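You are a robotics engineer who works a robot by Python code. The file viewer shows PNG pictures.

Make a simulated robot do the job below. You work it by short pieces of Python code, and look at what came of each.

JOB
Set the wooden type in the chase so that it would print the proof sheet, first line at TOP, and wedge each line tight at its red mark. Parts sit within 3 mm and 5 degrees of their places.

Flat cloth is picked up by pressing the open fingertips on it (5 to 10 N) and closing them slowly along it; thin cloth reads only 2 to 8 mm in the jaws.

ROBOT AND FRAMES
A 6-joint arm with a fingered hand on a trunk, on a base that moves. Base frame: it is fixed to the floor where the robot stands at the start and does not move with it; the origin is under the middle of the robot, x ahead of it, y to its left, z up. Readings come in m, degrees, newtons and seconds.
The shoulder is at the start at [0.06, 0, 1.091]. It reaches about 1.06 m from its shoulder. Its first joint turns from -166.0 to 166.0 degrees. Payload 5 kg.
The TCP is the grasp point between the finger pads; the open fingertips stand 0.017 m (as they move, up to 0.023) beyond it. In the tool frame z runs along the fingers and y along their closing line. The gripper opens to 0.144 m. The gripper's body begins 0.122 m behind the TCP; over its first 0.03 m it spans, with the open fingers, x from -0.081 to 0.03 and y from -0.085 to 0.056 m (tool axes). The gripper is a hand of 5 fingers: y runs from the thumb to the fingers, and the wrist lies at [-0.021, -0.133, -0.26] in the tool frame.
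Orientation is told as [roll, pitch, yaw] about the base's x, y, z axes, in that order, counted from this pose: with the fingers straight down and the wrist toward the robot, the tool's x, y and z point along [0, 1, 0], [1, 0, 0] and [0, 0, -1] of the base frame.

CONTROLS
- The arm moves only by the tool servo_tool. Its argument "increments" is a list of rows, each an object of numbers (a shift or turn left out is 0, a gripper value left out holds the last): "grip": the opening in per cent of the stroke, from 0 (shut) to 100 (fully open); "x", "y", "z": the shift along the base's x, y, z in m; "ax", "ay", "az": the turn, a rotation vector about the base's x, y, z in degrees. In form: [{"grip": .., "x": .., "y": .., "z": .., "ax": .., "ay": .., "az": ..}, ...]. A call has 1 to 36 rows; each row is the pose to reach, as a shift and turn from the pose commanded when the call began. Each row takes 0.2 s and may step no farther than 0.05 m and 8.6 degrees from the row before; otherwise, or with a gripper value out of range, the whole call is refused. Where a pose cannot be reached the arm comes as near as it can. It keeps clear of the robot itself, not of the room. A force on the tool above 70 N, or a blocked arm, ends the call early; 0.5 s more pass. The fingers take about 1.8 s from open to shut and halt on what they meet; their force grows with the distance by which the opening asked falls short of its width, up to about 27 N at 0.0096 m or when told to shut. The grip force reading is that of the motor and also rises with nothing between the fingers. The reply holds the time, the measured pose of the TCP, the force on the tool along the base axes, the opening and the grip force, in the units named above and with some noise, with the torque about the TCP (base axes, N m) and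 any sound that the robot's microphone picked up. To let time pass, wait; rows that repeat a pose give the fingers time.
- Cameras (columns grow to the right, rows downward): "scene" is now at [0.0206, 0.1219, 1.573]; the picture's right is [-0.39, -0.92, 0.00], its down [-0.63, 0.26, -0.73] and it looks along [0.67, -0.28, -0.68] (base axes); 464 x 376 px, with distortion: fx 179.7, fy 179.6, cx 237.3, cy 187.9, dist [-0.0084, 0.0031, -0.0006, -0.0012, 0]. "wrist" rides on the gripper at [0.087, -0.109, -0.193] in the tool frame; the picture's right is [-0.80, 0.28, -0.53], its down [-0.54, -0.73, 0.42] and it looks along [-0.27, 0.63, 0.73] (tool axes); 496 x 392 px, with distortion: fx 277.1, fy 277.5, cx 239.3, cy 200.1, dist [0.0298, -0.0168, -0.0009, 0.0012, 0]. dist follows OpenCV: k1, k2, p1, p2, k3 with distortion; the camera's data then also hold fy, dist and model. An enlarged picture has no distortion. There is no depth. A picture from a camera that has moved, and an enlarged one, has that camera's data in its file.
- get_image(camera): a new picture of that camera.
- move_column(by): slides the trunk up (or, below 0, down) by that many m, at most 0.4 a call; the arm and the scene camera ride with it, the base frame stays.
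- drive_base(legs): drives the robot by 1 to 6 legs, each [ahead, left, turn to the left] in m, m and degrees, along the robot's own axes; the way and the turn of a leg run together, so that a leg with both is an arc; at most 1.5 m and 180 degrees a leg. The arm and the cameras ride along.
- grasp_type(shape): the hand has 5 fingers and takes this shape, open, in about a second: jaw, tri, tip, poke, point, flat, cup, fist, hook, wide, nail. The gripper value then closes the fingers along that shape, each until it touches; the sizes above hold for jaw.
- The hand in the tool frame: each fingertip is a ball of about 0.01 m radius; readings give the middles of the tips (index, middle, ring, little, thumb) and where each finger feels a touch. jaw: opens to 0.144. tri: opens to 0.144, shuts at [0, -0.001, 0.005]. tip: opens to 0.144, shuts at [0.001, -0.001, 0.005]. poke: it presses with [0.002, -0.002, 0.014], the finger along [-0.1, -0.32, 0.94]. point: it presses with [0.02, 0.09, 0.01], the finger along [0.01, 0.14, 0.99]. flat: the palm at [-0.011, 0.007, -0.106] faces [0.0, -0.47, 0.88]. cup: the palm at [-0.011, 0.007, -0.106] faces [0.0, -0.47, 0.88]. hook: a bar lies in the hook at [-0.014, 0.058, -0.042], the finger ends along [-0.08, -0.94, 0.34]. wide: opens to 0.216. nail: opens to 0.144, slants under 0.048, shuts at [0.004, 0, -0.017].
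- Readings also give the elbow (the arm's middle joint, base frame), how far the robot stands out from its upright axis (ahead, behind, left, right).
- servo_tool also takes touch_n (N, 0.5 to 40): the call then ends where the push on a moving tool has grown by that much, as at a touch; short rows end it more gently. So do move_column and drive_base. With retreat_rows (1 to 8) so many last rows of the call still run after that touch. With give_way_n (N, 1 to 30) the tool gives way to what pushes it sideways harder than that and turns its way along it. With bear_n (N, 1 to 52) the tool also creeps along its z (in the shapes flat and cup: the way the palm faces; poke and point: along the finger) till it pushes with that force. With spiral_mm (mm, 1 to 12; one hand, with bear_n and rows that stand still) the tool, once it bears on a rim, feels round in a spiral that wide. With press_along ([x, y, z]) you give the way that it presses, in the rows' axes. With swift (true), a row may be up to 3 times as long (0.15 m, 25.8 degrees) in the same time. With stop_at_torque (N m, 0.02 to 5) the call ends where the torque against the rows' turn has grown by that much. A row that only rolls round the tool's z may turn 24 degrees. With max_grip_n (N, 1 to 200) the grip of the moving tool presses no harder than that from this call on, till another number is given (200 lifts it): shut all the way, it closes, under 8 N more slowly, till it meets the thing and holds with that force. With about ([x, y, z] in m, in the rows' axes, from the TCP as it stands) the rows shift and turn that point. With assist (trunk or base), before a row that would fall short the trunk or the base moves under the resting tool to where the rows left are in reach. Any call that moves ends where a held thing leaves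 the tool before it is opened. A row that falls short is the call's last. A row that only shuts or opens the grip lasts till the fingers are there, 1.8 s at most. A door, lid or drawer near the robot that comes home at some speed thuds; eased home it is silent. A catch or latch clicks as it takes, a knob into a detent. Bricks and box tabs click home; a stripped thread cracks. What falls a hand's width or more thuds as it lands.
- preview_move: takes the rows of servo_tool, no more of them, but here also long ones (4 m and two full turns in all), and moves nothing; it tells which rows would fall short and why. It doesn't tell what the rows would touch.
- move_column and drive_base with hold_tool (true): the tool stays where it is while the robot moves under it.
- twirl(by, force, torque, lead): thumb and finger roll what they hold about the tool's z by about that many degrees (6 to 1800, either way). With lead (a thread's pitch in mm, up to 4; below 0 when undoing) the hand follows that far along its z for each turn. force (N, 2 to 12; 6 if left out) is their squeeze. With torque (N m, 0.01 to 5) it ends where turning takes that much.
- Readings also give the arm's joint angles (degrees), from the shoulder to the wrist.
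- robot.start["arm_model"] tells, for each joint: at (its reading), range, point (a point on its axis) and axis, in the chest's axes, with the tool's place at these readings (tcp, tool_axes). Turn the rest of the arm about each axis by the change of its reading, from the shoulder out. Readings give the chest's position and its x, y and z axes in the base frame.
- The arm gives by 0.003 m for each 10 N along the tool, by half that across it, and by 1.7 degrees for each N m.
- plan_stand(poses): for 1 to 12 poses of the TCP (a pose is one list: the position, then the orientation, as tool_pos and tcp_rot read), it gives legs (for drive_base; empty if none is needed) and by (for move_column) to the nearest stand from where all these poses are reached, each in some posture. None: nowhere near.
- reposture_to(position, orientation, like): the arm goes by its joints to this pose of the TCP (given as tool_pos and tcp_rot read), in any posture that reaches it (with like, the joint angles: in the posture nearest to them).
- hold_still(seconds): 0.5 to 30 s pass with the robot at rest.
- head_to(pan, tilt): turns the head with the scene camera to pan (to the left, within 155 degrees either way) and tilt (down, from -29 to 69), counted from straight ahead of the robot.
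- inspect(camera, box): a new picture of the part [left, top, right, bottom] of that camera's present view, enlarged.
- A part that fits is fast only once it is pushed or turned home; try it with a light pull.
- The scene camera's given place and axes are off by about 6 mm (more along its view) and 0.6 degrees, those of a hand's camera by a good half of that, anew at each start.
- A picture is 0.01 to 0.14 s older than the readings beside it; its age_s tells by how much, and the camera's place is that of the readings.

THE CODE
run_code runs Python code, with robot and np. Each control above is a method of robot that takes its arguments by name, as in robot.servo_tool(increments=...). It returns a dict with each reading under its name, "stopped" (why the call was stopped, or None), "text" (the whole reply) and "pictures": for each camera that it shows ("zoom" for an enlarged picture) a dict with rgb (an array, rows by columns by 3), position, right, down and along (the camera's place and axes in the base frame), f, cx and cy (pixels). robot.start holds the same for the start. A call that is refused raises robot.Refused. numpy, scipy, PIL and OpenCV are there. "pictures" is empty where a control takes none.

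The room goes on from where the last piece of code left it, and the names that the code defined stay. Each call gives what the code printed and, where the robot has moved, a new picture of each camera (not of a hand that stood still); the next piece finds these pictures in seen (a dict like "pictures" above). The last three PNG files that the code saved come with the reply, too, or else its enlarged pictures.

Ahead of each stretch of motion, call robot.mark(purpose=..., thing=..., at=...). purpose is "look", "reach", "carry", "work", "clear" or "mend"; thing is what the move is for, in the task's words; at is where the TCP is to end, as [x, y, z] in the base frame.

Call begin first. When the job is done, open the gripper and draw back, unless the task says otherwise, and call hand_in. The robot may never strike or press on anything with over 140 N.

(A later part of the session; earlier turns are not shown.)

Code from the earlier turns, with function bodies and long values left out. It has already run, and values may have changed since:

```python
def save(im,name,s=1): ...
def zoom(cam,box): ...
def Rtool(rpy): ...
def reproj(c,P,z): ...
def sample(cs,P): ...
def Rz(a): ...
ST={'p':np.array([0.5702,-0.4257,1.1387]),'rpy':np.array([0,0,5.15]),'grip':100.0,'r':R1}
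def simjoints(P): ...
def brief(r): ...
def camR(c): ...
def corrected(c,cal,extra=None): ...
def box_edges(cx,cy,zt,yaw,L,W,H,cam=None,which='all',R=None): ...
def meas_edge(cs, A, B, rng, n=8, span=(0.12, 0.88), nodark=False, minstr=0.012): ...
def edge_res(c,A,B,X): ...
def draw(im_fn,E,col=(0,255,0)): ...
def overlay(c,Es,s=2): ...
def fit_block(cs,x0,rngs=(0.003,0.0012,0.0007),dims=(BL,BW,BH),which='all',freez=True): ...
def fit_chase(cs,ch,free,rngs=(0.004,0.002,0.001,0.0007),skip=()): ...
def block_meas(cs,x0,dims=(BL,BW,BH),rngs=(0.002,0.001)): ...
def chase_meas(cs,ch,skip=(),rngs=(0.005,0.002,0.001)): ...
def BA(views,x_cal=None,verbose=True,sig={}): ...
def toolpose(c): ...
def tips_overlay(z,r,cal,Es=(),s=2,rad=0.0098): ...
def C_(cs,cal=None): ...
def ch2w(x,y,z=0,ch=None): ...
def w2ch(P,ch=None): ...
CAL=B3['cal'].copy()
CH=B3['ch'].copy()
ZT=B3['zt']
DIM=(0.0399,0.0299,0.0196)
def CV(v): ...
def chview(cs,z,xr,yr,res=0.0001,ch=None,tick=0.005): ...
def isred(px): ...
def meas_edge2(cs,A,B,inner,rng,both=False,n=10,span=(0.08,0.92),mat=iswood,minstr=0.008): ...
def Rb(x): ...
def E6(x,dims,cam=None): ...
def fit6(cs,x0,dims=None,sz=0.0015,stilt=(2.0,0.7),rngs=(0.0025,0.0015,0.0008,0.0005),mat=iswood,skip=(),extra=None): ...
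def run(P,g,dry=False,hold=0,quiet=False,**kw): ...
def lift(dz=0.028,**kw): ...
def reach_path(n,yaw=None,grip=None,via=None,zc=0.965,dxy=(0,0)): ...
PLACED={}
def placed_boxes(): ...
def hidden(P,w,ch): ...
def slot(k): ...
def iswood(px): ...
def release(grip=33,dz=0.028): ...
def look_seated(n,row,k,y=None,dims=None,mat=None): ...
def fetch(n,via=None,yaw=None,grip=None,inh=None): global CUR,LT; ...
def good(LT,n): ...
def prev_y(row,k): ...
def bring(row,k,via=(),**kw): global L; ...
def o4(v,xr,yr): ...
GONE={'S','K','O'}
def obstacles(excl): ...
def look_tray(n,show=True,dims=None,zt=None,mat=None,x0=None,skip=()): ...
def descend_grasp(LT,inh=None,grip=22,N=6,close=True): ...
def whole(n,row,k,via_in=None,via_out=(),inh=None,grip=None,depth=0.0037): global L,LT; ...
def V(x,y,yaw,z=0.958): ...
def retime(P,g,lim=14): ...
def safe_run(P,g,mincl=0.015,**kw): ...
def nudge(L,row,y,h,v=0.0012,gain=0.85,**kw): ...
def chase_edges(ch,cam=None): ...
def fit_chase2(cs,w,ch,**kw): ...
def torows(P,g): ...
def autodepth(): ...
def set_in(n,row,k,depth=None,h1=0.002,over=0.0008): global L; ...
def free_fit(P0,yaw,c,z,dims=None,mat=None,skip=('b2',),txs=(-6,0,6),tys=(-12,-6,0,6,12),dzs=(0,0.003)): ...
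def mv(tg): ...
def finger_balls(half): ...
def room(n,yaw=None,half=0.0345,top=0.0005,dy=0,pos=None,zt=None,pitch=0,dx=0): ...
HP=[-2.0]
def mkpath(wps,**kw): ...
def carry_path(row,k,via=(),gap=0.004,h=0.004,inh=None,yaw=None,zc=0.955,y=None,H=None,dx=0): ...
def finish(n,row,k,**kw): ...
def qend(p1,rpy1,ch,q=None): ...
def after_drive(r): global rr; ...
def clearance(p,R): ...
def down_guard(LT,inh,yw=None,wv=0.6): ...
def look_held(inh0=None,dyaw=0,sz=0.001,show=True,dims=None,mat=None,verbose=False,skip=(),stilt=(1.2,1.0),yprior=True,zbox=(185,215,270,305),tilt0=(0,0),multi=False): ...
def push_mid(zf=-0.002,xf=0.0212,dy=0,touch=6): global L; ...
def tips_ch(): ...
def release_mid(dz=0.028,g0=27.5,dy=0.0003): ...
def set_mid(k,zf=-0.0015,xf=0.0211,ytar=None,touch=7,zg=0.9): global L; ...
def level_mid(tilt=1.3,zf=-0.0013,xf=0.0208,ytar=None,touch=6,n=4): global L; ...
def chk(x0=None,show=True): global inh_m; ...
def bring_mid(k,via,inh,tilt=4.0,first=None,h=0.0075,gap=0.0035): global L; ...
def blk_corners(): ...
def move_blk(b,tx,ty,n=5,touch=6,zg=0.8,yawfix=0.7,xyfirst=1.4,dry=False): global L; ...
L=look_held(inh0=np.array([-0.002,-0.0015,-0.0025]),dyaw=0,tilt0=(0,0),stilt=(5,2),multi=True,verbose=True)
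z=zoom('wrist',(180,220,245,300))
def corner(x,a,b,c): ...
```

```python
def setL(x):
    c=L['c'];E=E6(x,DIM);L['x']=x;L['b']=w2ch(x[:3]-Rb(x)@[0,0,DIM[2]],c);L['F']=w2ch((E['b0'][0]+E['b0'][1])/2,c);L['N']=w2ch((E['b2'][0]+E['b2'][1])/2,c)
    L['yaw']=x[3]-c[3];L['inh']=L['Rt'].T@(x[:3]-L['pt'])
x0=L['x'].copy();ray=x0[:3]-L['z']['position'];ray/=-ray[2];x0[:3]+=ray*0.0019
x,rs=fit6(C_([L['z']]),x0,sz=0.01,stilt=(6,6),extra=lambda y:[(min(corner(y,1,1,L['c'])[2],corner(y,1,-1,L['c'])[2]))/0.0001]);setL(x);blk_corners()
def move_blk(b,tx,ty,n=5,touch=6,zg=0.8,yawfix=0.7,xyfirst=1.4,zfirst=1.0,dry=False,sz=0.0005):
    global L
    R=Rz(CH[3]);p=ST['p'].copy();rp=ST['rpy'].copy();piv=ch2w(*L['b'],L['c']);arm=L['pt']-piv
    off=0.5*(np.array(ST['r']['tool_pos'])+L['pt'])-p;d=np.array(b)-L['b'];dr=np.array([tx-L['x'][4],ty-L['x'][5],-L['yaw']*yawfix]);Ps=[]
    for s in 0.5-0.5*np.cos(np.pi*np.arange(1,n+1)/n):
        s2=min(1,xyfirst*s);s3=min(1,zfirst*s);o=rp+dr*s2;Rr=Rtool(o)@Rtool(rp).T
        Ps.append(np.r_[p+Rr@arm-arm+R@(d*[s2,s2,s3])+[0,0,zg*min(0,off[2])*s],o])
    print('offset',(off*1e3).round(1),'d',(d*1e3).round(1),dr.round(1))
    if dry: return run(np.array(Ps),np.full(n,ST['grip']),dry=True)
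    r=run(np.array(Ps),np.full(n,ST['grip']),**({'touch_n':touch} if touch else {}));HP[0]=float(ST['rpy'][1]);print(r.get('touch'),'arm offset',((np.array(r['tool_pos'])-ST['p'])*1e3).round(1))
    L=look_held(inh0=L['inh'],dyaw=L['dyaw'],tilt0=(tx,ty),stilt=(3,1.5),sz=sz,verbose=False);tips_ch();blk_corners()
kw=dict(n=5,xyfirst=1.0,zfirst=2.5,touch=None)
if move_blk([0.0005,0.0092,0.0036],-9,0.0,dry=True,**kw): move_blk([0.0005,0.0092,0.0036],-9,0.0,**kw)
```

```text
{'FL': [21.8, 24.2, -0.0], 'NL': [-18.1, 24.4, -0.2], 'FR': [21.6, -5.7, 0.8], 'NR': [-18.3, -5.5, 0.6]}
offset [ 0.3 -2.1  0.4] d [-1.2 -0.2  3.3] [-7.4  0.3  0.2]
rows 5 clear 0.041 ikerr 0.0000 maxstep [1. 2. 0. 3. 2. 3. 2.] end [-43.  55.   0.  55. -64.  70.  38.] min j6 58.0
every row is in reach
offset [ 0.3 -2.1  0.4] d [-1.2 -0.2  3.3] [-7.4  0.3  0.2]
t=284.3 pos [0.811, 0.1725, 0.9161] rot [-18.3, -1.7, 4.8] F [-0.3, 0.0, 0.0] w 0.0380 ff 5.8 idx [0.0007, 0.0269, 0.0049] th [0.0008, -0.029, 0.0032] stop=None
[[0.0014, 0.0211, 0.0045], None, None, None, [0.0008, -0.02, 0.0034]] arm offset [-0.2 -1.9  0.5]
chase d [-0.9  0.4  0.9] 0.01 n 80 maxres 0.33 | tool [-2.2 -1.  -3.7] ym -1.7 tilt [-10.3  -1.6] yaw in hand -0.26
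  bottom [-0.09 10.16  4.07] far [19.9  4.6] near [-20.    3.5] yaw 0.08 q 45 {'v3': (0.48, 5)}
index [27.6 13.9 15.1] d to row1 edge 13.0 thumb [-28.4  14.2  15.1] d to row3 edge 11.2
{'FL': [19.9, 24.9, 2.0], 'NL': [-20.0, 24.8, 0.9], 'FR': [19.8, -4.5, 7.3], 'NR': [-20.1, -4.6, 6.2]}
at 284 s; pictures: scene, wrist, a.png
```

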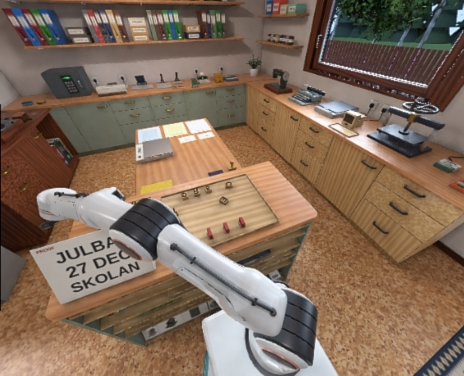

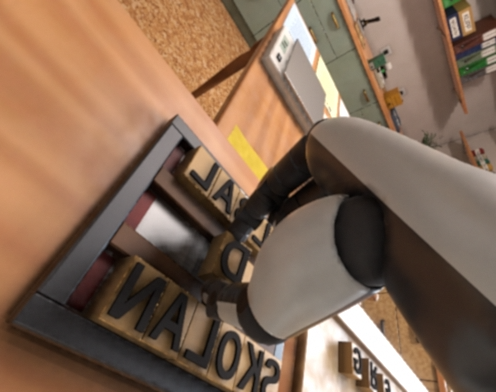

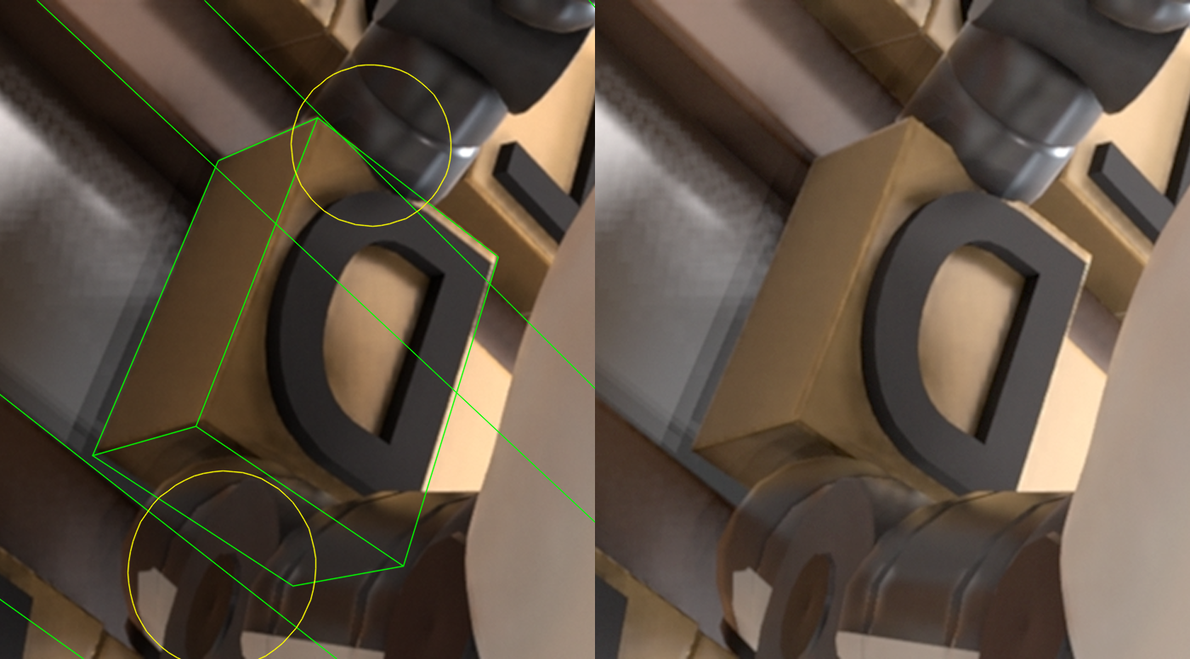

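```python
def refit(inh0,txs,tys,sz=0.0004,show=True):
    best=[];ty=L['x'][3]
    for a in txs:
        for b_ in tys:
            x,rs=fit6(C_([L['z']]),[*(L['pt']+L['Rt']@np.array(inh0)),ty,a,b_],sz=sz,stilt=(6,4),rngs=(0.0015,0.001,0.0006,0.0004))
            best.append((sum(v[1]*np.exp(-(v[0]/0.25)**2) for v in rs.values()),x,rs))
    best.sort(key=lambda b:-b[0])
    for q,x,rs in best[:4]: print('%.0f'%q,x[3:].round(1),(L['Rt'].T@(x[:3]-L['pt'])*1e3).round(1),[(corner(x,a,b,L['c'])*1e3).round(1).tolist() for a,b in((1,1),(-1,1))],{k:v for k,v in rs.items() if abs(v[0])>0.2})
    setL(best[0][1]);z=L['z']
    if show:
        a=tips_overlay(z,ST['r'],CAL,[E6(L['x'],DIM,z['position']),chase_edges(L['c'])]);save(a[:,120:820],'a.png',1.2)
refit([-0.0027,-0.001,-0.0028],(-9,-7,-5),(-1.5,0,1.5))
```

```text
47 [  3.7 -10.1  -0.1] [-2.6  0.1 -2.7] [[20.7, 24.0, 0.7], [-19.2, 24.5, 0.6]] {'t1': (0.34, 1)}
47 [  3.7 -10.1  -0.1] [-2.6  0.1 -2.7] [[20.7, 24.0, 0.7], [-19.2, 24.5, 0.6]] {'t1': (0.34, 1)}
47 [  3.7 -10.1  -0. ] [-2.6  0.2 -2.7] [[20.7, 24.0, 0.7], [-19.2, 24.5, 0.6]] {'t1': (0.34, 1)}
47 [  3.7 -10.1  -0.2] [-2.6  0.1 -2.7] [[20.7, 24.0, 0.7], [-19.2, 24.5, 0.6]] {'t1': (0.32, 1)}
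at 284 s; pictures: a.png
```

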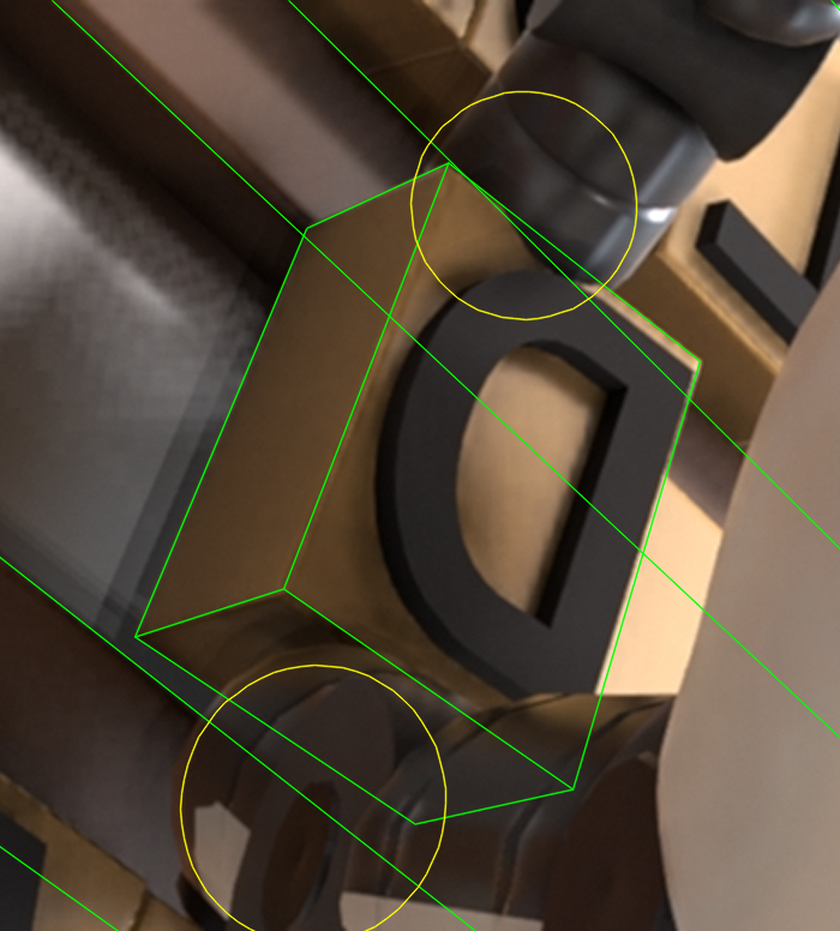

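```python
print(L['b'],{k:(w2ch(v[0])*1e3).round(1).tolist() for k,v in chase_edges(CH).items() if k[0]=='r'})
b=L['b']+np.array([-0.0005,-0.0006,-0.0024])
move_blk(b,L['x'][4],L['x'][5],n=4,xyfirst=5,yawfix=0.5,touch=4,sz=0.0004)
refit([-0.0027,-0.0005,-0.0028],(-10,-7,-3),(-1,1))
```

```text
[0.0006 0.0095 0.0033] {'r0a': [20.5, -98.2, -0.2], 'r0b': [38.3, -98.2, -0.2], 'r1a': [-20.5, -98.2, -0.2], 'r1b': [-38.3, -98.2, -0.2], 'r0L': [20.5, 98.2, -0.2], 'r1L': [-20.5, 98.2, -0.2]}
offset [-0.5 -1.6  0.7] d [-0.5 -0.6 -2.4] [0.  0.  0.4]
t=285.2 pos [0.8125, 0.1728, 0.9151] rot [-18.4, -1.5, 5.4] F [0.8, 0.3, 1.2] w 0.0380 ff 5.6 idx [0.0009, 0.0272, 0.0048] th [0.0008, -0.0274, 0.0038] stop=None
[[0.0005, 0.0221, 0.0046], None, None, None, [0.0024, -0.0243, 0.0049]] arm offset [ 1.8 -1.   1.9]
chase d [-0.4  1.5 -0.1] 0.04 n 79 maxres 0.27 | tool [-2.4 -0.2 -3.1] ym -0.8 tilt [-10.3  -0.9] yaw in hand -1.03
  bottom [0.67 9.23 2.92] far [20.6  3.2] near [-19.3   2.6] yaw -0.19 q 49 {'b2': (0.33, 4)}
index [27.9 13.7 14.4] d to row1 edge 12.3 thumb [-26.7  13.2  13.9] d to row3 edge 12.3
{'FL': [20.7, 23.9, 0.6], 'NL': [-19.2, 24.0, -0.1], 'FR': [20.5, -5.5, 5.9], 'NR': [-19.4, -5.4, 5.3]}
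48 [  4.  -10.    0.3] [-2.6  0.5 -2.7] [[21.0, 23.5, -0.1], [-18.9, 23.9, 0.1]] {}
48 [  4.  -10.1   0.2] [-2.6  0.5 -2.7] [[21.0, 23.5, -0.1], [-18.9, 23.8, 0.1]] {}
47 [  4.  -10.1   0.3] [-2.6  0.5 -2.7] [[21.0, 23.5, -0.1], [-18.9, 23.8, 0.1]] {}
47 [  3.9 -10.    0.4] [-2.6  0.5 -2.7] [[20.9, 23.5, -0.1], [-19.0, 23.9, 0.1]] {}
at 285 s; pictures: scene, wrist, a.png
```

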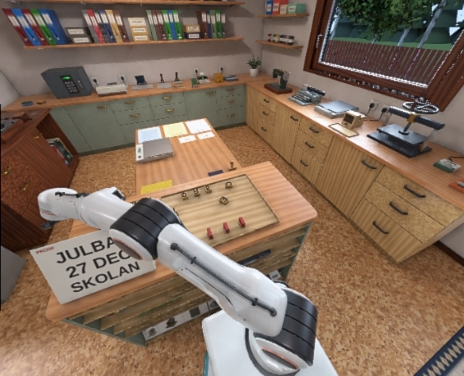

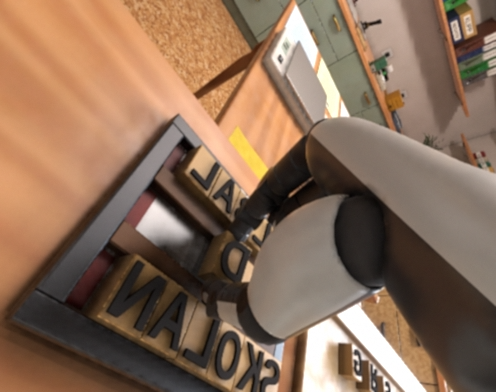

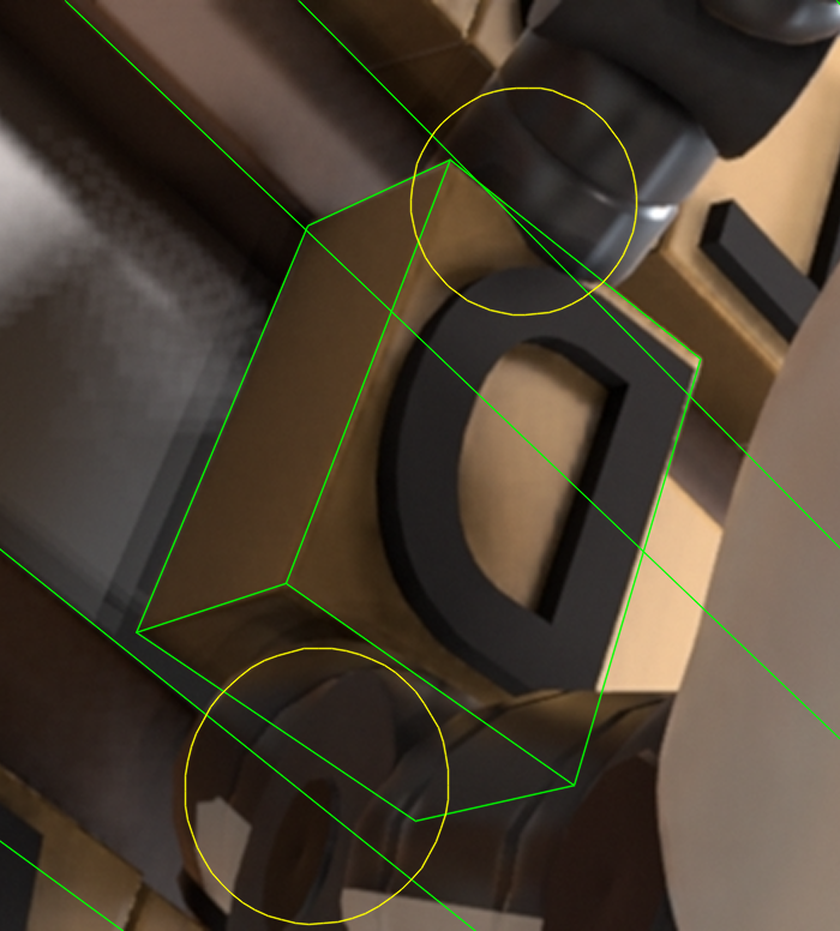

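```python
def corner_path(K,ab=(1,1),touch=5,dy=0):
    """K: list of (x,z,tilt_y) for the given bottom corner of the held block"""
    global L
    R=Rz(CH[3]);p=ST['p'].copy();rp=ST['rpy'].copy();c0=corner(L['x'],*ab,L['c']);piv=ch2w(*c0,L['c']);arm=L['pt']-piv;Ps=[]
    for i,(x_,z_,t_) in enumerate(K):
        o=rp+np.array([0,t_-L['x'][5],0]);Rr=Rtool(o)@Rtool(rp).T
        Ps.append(np.r_[p+Rr@arm-arm+R@np.array([x_-c0[0],dy*(i+1)/len(K),z_-c0[2]]),o])
    r=run(np.array(Ps),np.full(len(Ps),ST['grip']),touch_n=touch);HP[0]=float(ST['rpy'][1]);print(r.get('touch'),'arm offset',((np.array(r['tool_pos'])-ST['p'])*1e3).round(1))
    inh=L['inh'];L=look_held(inh0=inh,dyaw=L['dyaw'],tilt0=(L['x'][4],K[-1][2]),stilt=(3,1.5),sz=0.0004,show=False);tips_ch();blk_corners();return inh
inh=corner_path([(0.0206,0.0018,1.2),(0.0200,0.0016,3.2),(0.0198,0.0003,3.5),(0.0202,-0.0006,3.5),(0.0210,-0.0010,3.5)],dy=-0.0003)
refit([-0.0027,-0.0005,-0.0028],(-10,-7,-3),(2,4))
```

```text
t=286.7 pos [0.813, 0.1726, 0.9141] rot [-18.6, 1.9, 5.2] F [-1.9, -0.4, 0.5] w 0.0380 ff 6.3 idx [0.0014, 0.027, 0.006] th [0.0011, -0.0282, 0.0039] stop=None
[[0.0013, 0.021, 0.0046], None, None, None, [0.0016, -0.0195, 0.004]] arm offset [ 1.1 -1.   0.7]
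chase d [0.1 0.7 0.5] 0.06 n 87 maxres 0.15 | tool [-2.4 -0.5 -3. ] ym -1.2 tilt [-9.9  2.4] yaw in hand -0.56
  bottom [0.12 8.56 1.79] far [20.1  1. ] near [-19.8   2.6] yaw 0.17 q 55 {}
index [28.1 13.  10.4] d to row1 edge 11.4 thumb [-27.   12.7  14.3] d to row3 edge 12.1
{'FL': [19.9, 23.4, -1.6], 'NL': [-20.0, 23.2, 0.1], 'FR': [20.2, -6.1, 3.5], 'NR': [-19.7, -6.2, 5.2]}
42 [ 4.4 -9.7  3.1] [-2.5 -0.1 -2.8] [[20.1, 23.1, -2.0], [-19.7, 23.2, 0.2]] {'t2': (0.25, 5)}
41 [  4.8 -10.    2.3] [-2.5 -0.2 -2.8] [[20.3, 23.2, -1.8], [-19.6, 22.9, -0.2]] {'t2': (-0.31, 3)}
40 [  4.9 -10.    2.2] [-2.5 -0.2 -2.8] [[20.3, 23.2, -1.8], [-19.6, 22.9, -0.3]] {'t2': (-0.3, 3)}
40 [ 4.6 -9.9  2.7] [-2.5 -0.1 -2.8] [[20.2, 23.2, -1.9], [-19.7, 23.1, -0.0]] {'t2': (0.38, 5)}
at 287 s; pictures: scene, wrist, a.png
```

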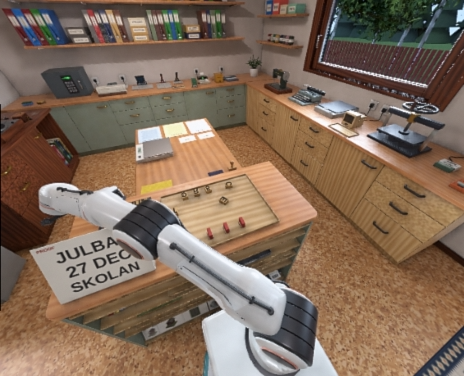

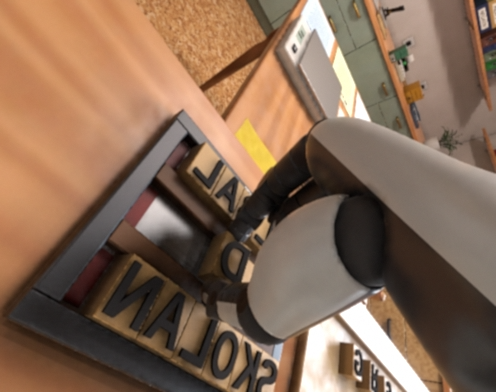

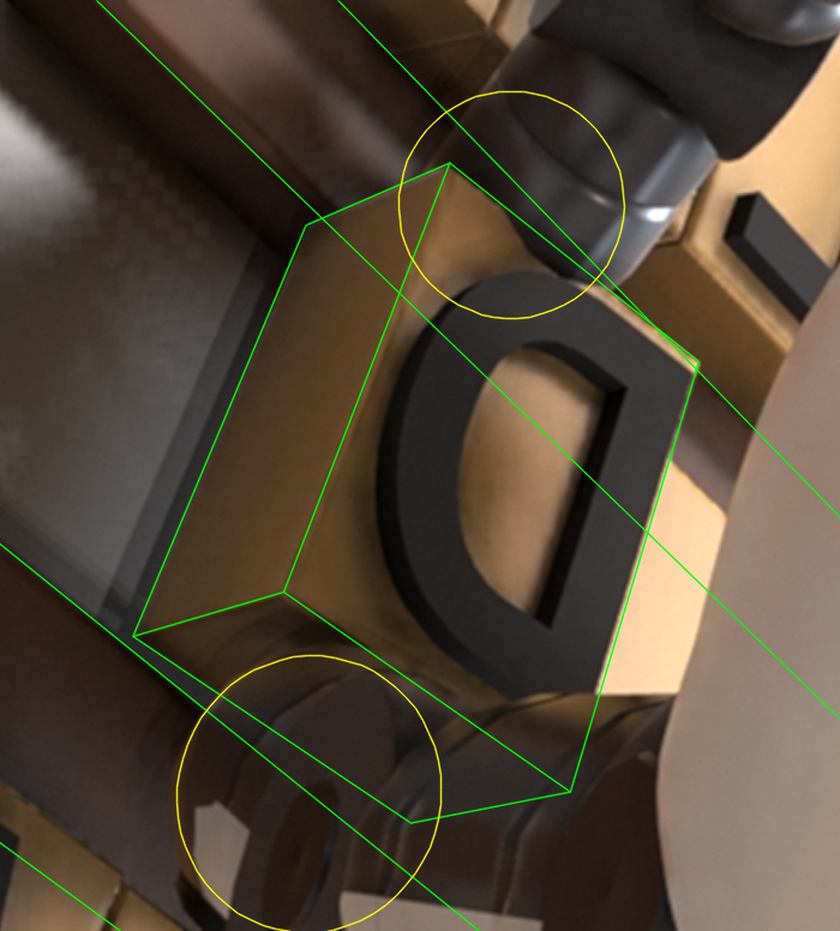

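```python
release_mid(dy=0.0,dz=0.03);look_seated('D',2,4,y=0.0085)
```

```text
t=288.4 pos [0.812, 0.1704, 0.9423] rot [-18.5, 1.9, 5.2] F [0.7, 0.4, -1.0] w 0.0502 ff 0.1 idx [0.0013, 0.0325, 0.0053] th [-0.0004, -0.0345, 0.0045] stop=None
D seated top [ 0.44 10.39  9.89] slot 8.5 yaw -0.4 {'t0': (-0.02, 12), 'v0': (-0.38, 5), 't1': (0.48, 1), 't2': (-0.14, 12), 'v2': (-0.01, 5), 't3': (-0.19, 12), 'b3': (-0.01, 10), 'v3': (-0.32, 5)}
at 288 s; pictures: scene, wrist, b.png
```

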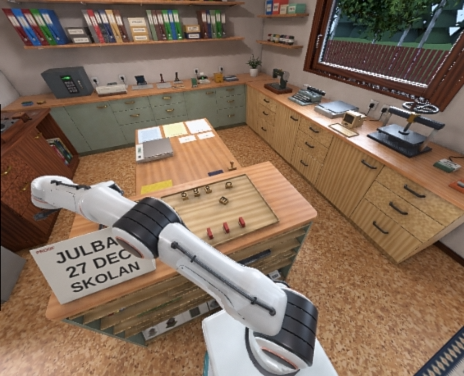

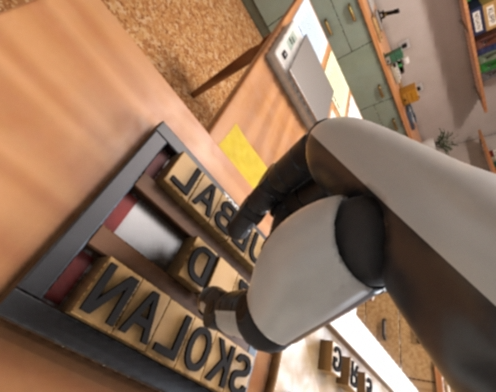

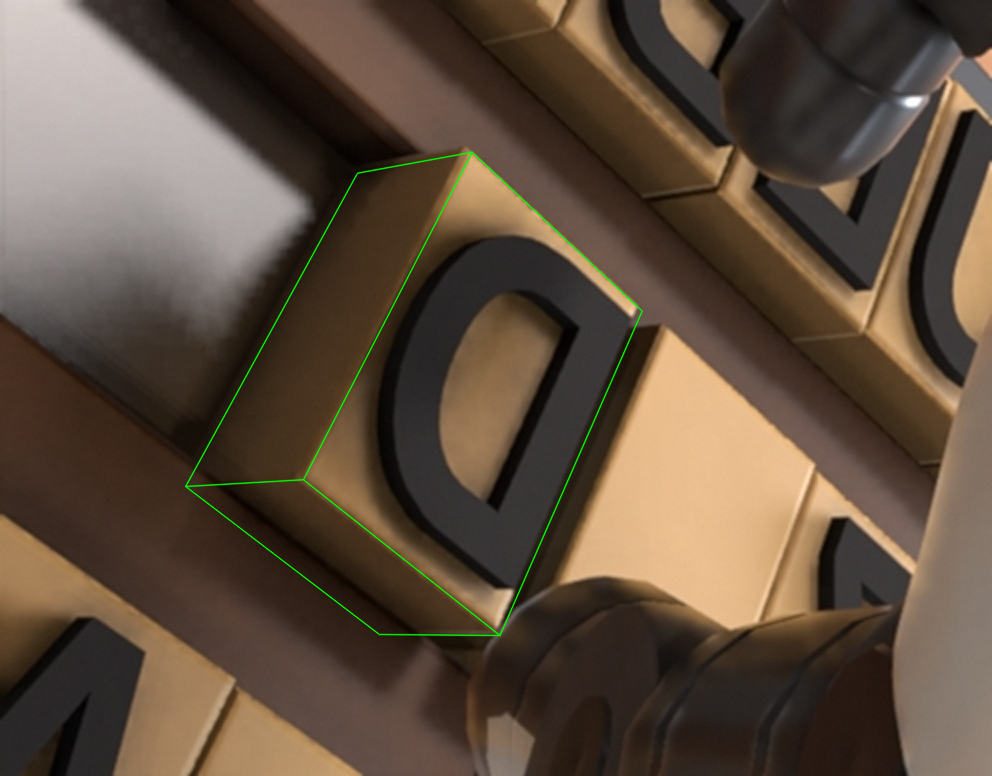

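```python
PLACED['D']=(2,0.011,DIM)
HP[0]=-3.0
via=[(np.array([0.812,0.165,0.963]),[-15,1,5]),V(0.81,-0.05,15,0.965)]
P,g=reach_path('E',via=via);P,g=retime(P,g)
if run(P,g,dry=True): LT=fetch('E',via=via)
```

```text
rows 18 clear 0.076 ikerr 0.0000 maxstep [ 5.  8.  0. 12. 13. 10. 14.] end [  18.   17.    0.  113.   46.   42. -104.] min j6 18.0
every row is in reach
rows 18 clear 0.076 ik 0.0000 maxstep 14 end [  18.   17.    0.  113.   46.   42. -104.]
t=293.0 pos [0.7631, -0.3082, 0.9353] rot [0.1, -2.7, 36.9] F [-0.3, 0.0, -0.4] w 0.0505 ff 0.1 idx [0.0, 0.0342, 0.0044] th [-0.0004, -0.0345, 0.0045] stop=None
E d(mm) [-1.3  1.4  0.9] in tool [ 1.3 -1.1 27.4] dyaw 0.01 camTCP-cmd [-0.6  0.4  2.6] {'t0': (0.01, 12), 'v0': (0.01, 6), 't1': (0.05, 12), 't2': (0.06, 7), 'b2': (0.0, 7), 't3': (0.08, 12), 'b3': (0.14, 12), 'v3': (-0.17, 6)}
at 293 s; pictures: scene, wrist, c.png
```

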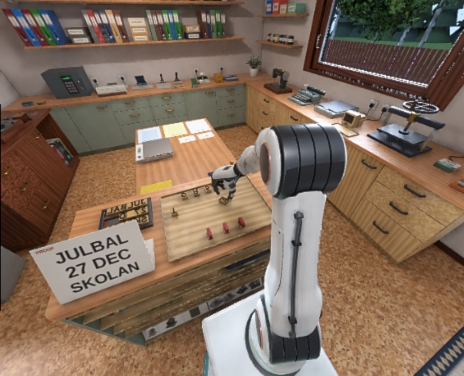

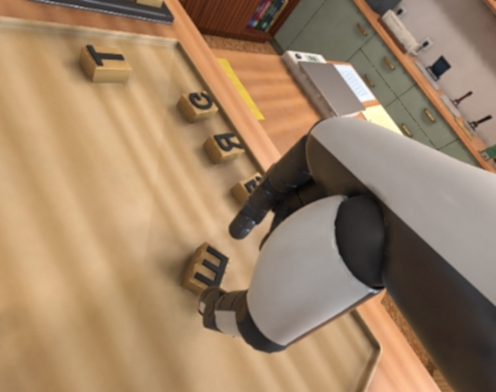

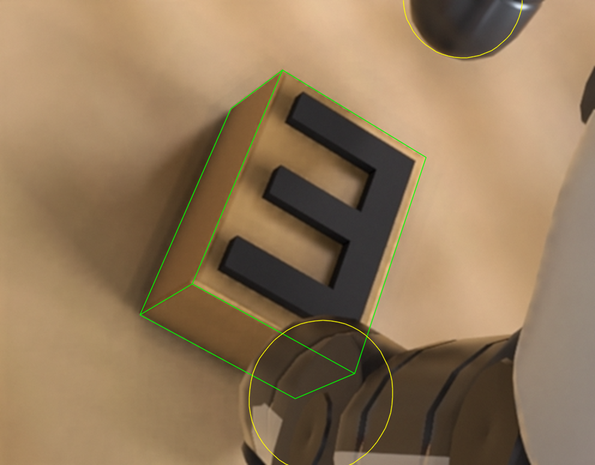

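```python
def grasp_chk(inh,lo=0.0008,hi=0.0024):
    r=descend_grasp(LT,inh=inh,close=False);m=chk()
    zt=0.5*m[2]+0.25*(ST['r']['tool_pos'][2]-ZT)+0.25*(toolpose(robot.get_image(camera='wrist')['pictures']['wrist'])[0][2]-ZT);print('depth est %.1f'%(zt*1e3))
    if abs(r['contact_force'][2])<2.5 and lo<m[2]<hi and abs(m[1]+0.001)<0.003:
        P,g=mkpath([(ST['p'],ST['rpy'])],grip=22);r=run(P,g,hold=1,max_grip_n=6);print(r.get('touch'));return chk()
m=grasp_chk(np.array([-0.0005,-0.0012,0.0016]))
```

```text
down at [ 0.7631 -0.3054  0.9092] F [-0.6, -0.8, -1.6]
in tool [ 0.2 -1.6  2.2] [-0.3  0.1] TCP z - ZT 1.6 1.6 {'t0': (0.02, 12), 'v0': (-0.03, 6), 't1': (0.3, 12), 't2': (0.01, 12), 'b2': (0.02, 8), 'v2': (-0.14, 2), 't3': (0.19, 12), 'b3': (0.11, 11), 'v3': (0.08, 6)}
depth est 1.9
t=296.0 pos [0.7633, -0.3057, 0.9101] rot [-0.1, -2.7, 37.0] F [-0.4, 0.6, 0.3] w 0.0367 ff 6.3 idx [-0.0001, 0.027, 0.0047] th [0.0002, -0.0307, 0.0035] stop=None
[[-0.0006, 0.0195, 0.005], None, None, None, [-0.001, -0.0201, 0.0048]]
in tool [-0.4 -1.9  1.5] [-0.1  0.1] TCP z - ZT 1.9 1.8 {'t0': (-0.0, 8), 'v0': (0.02, 6), 't1': (0.35, 9), 't2': (-0.01, 7), 'b2': (0.04, 7), 'v2': (-0.12, 2), 't3': (0.09, 12), 'b3': (0.07, 10), 'v3': (0.1, 6)}
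at 296 s; pictures: scene, wrist, a.png
```

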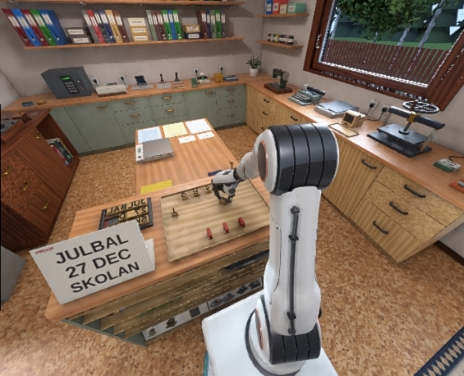

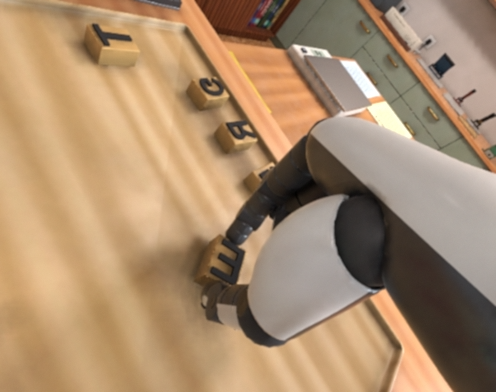

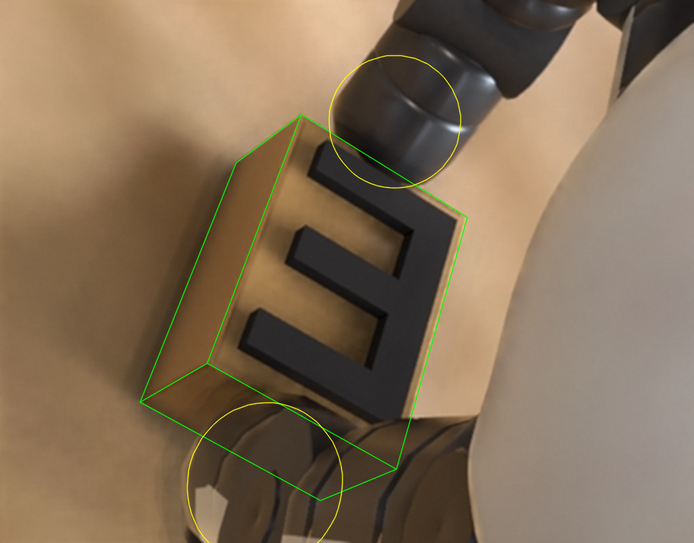

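```python
GONE.add('E');inh=np.array([-0.0004,-0.0014,0.0013])
L=bring_mid(5,[V(0.80,-0.05,15,0.962)],inh,tilt=3.2,gap=0.003,h=0.0065);blk_corners()
```

```text
rows 19 clear 0.063 ik 0.0000 maxstep 14 end [-39.  48.   0.  64. -47.  51.  46.]
t=300.9 pos [0.8112, 0.2028, 0.9242] rot [0.1, 0.1, 4.6] F [-0.1, -0.1, 0.2] w 0.0351 ff 6.1 idx [-0.0001, 0.0264, 0.0059] th [0.0002, -0.0307, 0.0035] stop=None
chase d [-1.3  0.9  0.1] 0.07 n 69 maxres 0.34 | tool [ 0.3 -2.4  0.9] ym -2.8 tilt [-0.1  3.6] yaw in hand -0.34
  bottom [-0.91 44.89  7.4 ] far [19.   6.1] near [-20.8   8.7] yaw -0.22 q 63 {'t0': (0.04, 9), 'v0': (-0.04, 6), 't1': (-0.01, 10), 't2': (0.12, 5), 'b2': (0.11, 4), 't3': (0.21, 12), 'b3': (-0.01, 12), 'v3': (0.0, 5)}
{'r0a': (-0.03, 4), 'r0b': (-0.01, 4), 'r1a': (0.01, 3), 'r1b': (-0.13, 1), 'oT': (0.12, 6), 'iB': (0.15, 8), 'm0R': (0.34, 3), 'm0T': (-0.15, 4), 'm1R': (0.05, 4), 'm1T': (-0.12, 4), 'm2R': (0.0, 4), 'm2T': (-0.12, 4), 'iL': (-0.02, 19), 'oR': (0.08, 1)}
index [29.2 44.6 22. ] d to row1 edge 15.9 thumb [-27.9  44.7  24.4] d to row3 edge 17.8
{'FL': [19.1, 59.8, 6.1], 'NL': [-20.8, 59.9, 8.6], 'FR': [18.9, 29.9, 6.2], 'NR': [-20.9, 30.0, 8.7]}
at 301 s; pictures: scene, wrist, a.png
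```

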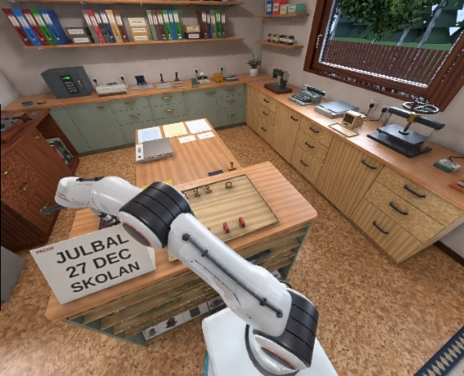

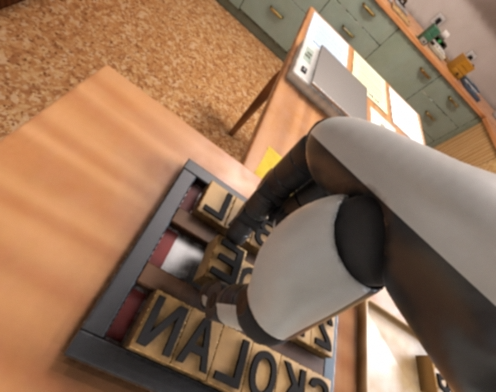

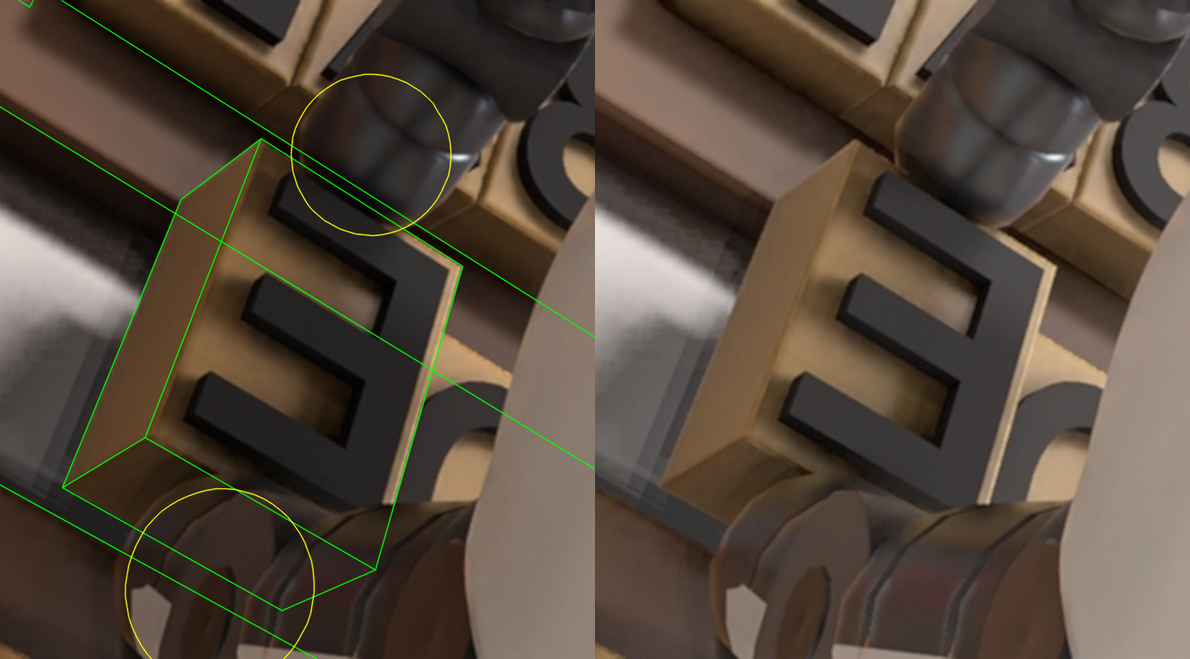

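```python
off=0.5*(np.array(ST['r']['tool_pos'])+L['pt'])-ST['p'];print(off*1e3)
t=L['x'][5];zf=-0.0007+0.8*min(0,off[2])
inh=corner_path([(0.0194,0.0045,t),(0.0197,0.0022,t),(0.0197,0.0006,t),(0.0197,zf,t)],dy=-0.0028)
L=look_held(inh0=L['inh'],dyaw=L['dyaw'],tilt0=(0,t),stilt=(2,1.5))
```

```text
[-0.4205  0.9342  0.2664]
t=302.2 pos [0.812, 0.1989, 0.9174] rot [0.0, 0.1, 4.6] F [0.3, 1.0, -0.6] w 0.0356 ff 5.9 idx [0.0003, 0.0265, 0.0057] th [-0.0001, -0.03, 0.0051] stop=None
[[0.0005, 0.0191, 0.0062], None, None, None, [-0.0007, -0.0212, 0.0046]] arm offset [ 0.3 -0.7  0.2]
chase d [-0.4  0.2 -0.6] 0.09 n 71 maxres 0.37 | tool [-0.3 -2.5  1.1] ym -2.4 tilt [0.4 3.5] yaw in hand 0.90
  bottom [-0.   40.58  1.63] far [19.9  0.4] near [-19.9   2.8] yaw 1.02 q 52 {'t3': (0.37, 12)}
index [30.2 41.1 16.5] d to row1 edge 11.3 thumb [-26.3  40.6  17.2] d to row3 edge 14.0
{'FL': [19.6, 55.9, 0.5], 'NL': [-20.2, 55.2, 3.0], 'FR': [20.2, 26.0, 0.3], 'NR': [-19.7, 25.3, 2.7]}
chase d [-0.4  0.2 -0.6] 0.08 n 71 maxres 0.38 | tool [-0.4 -2.5  1.2] ym -2.4 tilt [0.5 3.3] yaw in hand 0.97
  bottom [ 0.09 40.54  1.46] far [20.   0.3] near [-19.8   2.6] yaw 1.10 q 52 {'t3': (0.33, 12)}
at 302 s; pictures: scene, wrist, a.png
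```

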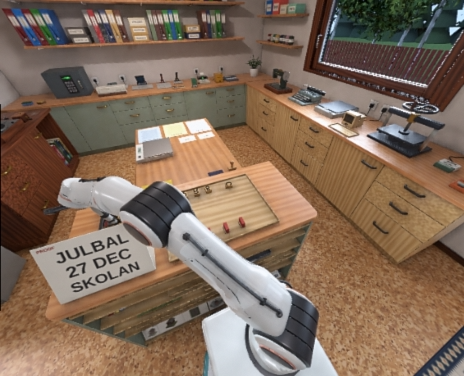

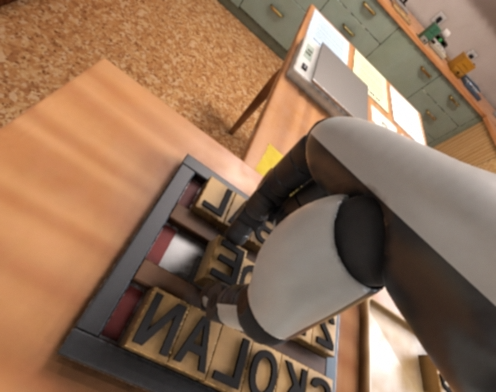

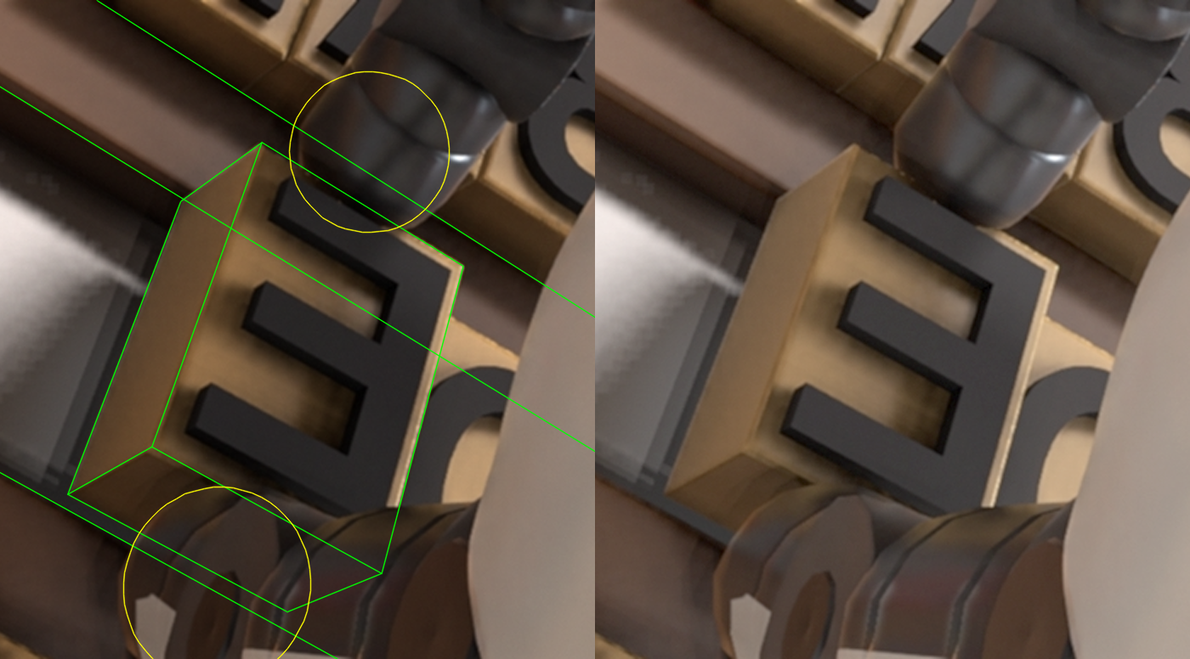

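```python
move_blk([0.0004,slot(5)+0.0002,-0.0012],L['x'][4]*0,1.3,n=5,xyfirst=1.0,zfirst=1.4,yawfix=0.8,touch=6,sz=0.001)
```

```text
offset [ 0.2 -0.5  0.6] d [ 0.3 -2.1 -2.7] [-0.5 -2.  -0.9]
t=303.6 pos [0.8126, 0.197, 0.9153] rot [-0.8, -1.5, 3.6] F [-0.5, 0.4, -0.2] w 0.0368 ff 6.1 idx [0.0003, 0.0265, 0.0057] th [0.0015, -0.0295, 0.0035] stop=None
[[0.0, 0.0192, 0.0056], None, None, None, [0.0016, -0.0211, 0.005]] arm offset [ 1.1 -0.6  0.6]
chase d [-0.5  0.6 -0.5] 0.02 n 71 maxres 0.34 | tool [-0.2 -2.4  1.5] ym -2.1 tilt [1.9 1.7] yaw in hand 0.26
  bottom [ 0.21 39.6  -2.11] far [20.1 -2.7] near [-19.7  -1.5] yaw -0.55 q 63 {}
index [29.8 39.  14. ] d to row1 edge 10.5 thumb [-26.2  41.   14.8] d to row3 edge 13.0
{'FL': [20.3, 54.4, -2.2], 'NL': [-19.6, 54.7, -1.0], 'FR': [20.0, 24.5, -3.2], 'NR': [-19.9, 24.9, -2.0]}
at 304 s; pictures: scene, wrist, a.png
```

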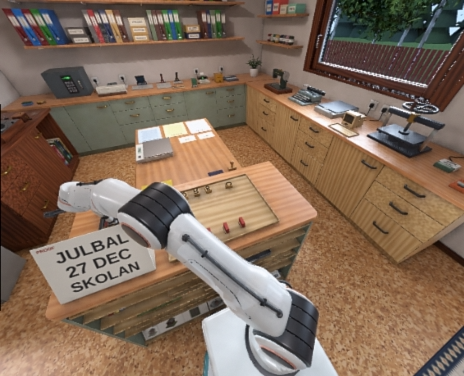

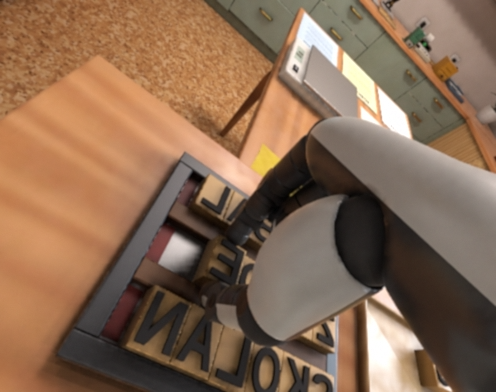

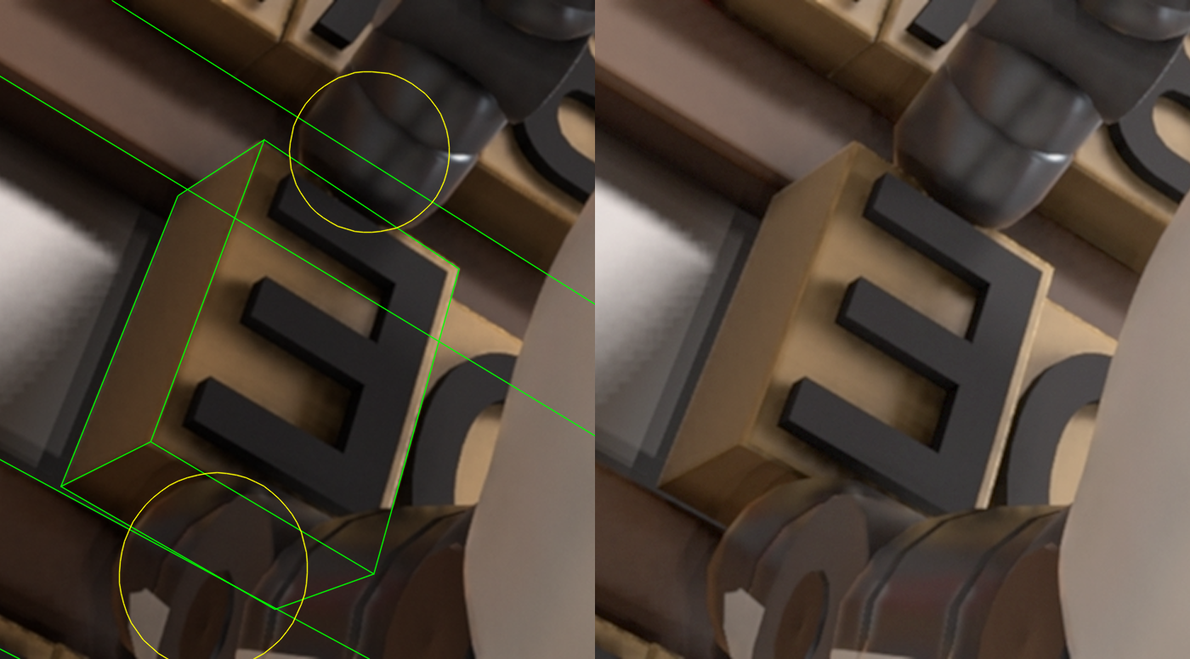

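```python
y=L['b'][1];release_mid(dy=0.0);look_seated('E',2,5,y=y)
```

```text
t=305.3 pos [0.8121, 0.1943, 0.9414] rot [-0.7, -1.6, 3.6] F [0.3, -0.1, 0.7] w 0.0500 ff 0.1 idx [-0.0004, 0.0347, 0.0052] th [-0.0002, -0.0358, 0.0034] stop=None
E seated top [ 1.01 39.28 10.05] slot 39.6 yaw -0.1 {'t0': (-0.01, 12), 'v0': (0.1, 6), 't1': (-0.04, 10), 't2': (-0.24, 8), 't3': (0.41, 12), 'b3': (-0.01, 12), 'v3': (0.04, 4)}
at 305 s; pictures: scene, wrist, b.png
```

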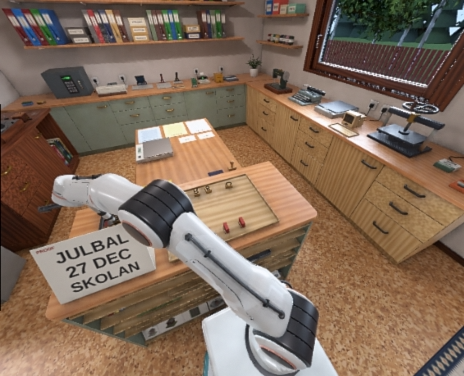

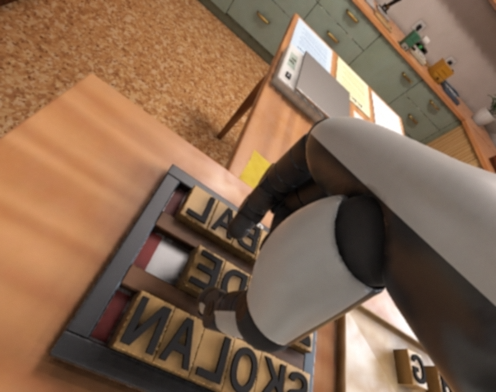

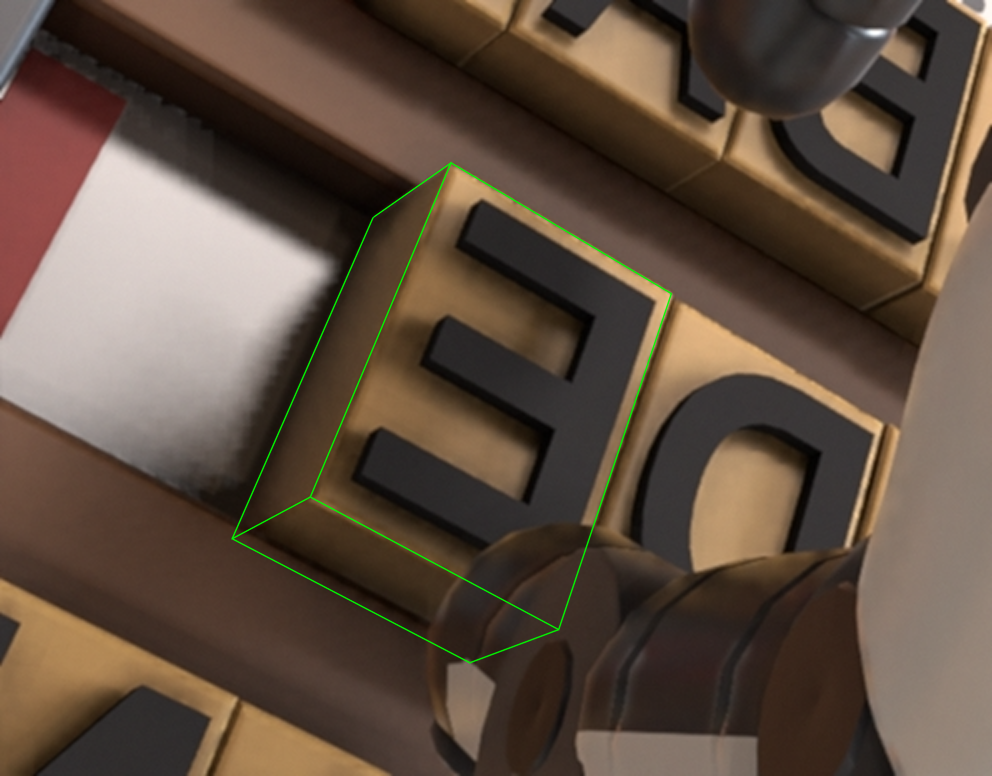

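```python
PLACED['D']=(2,0.0088,DIM)
HP[0]=-3.0
via=[V(0.812,0.192,4,0.963),V(0.84,-0.07,30,0.965)]
P,g=reach_path('C',via=via);P,g=retime(P,g)
if run(P,g,dry=True): LT=fetch('C',via=via)
```

```text
rows 20 clear 0.080 ikerr 0.0000 maxstep [ 5.  6.  0. 10. 11. 11. 14.] end [  22.   52.    0.   56.   11.   97. -137.] min j6 22.0
every row is in reach
rows 20 clear 0.080 ik 0.0000 maxstep 14 end [  22.   52.    0.   56.   11.   97. -137.]
t=310.4 pos [0.8711, -0.3659, 0.9361] rot [0.0, -2.8, 80.5] F [-0.5, -0.6, -0.3] w 0.0500 ff 0.1 idx [-0.0004, 0.0347, 0.0052] th [-0.0002, -0.0358, 0.0034] stop=None
C d(mm) [-2.8  0.4  1.6] in tool [ 2.1  0.4 28.3] dyaw 0.92 camTCP-cmd [-0.9 -1.8  4.2] {'t0': (0.04, 12), 'v0': (-0.04, 6), 't1': (0.01, 12), 't2': (-0.13, 9), 'b2': (0.04, 9), 't3': (-0.02, 12), 'b3': (-0.02, 12), 'v3': (-0.08, 6)}
at 310 s; pictures: scene, wrist, c.png
```

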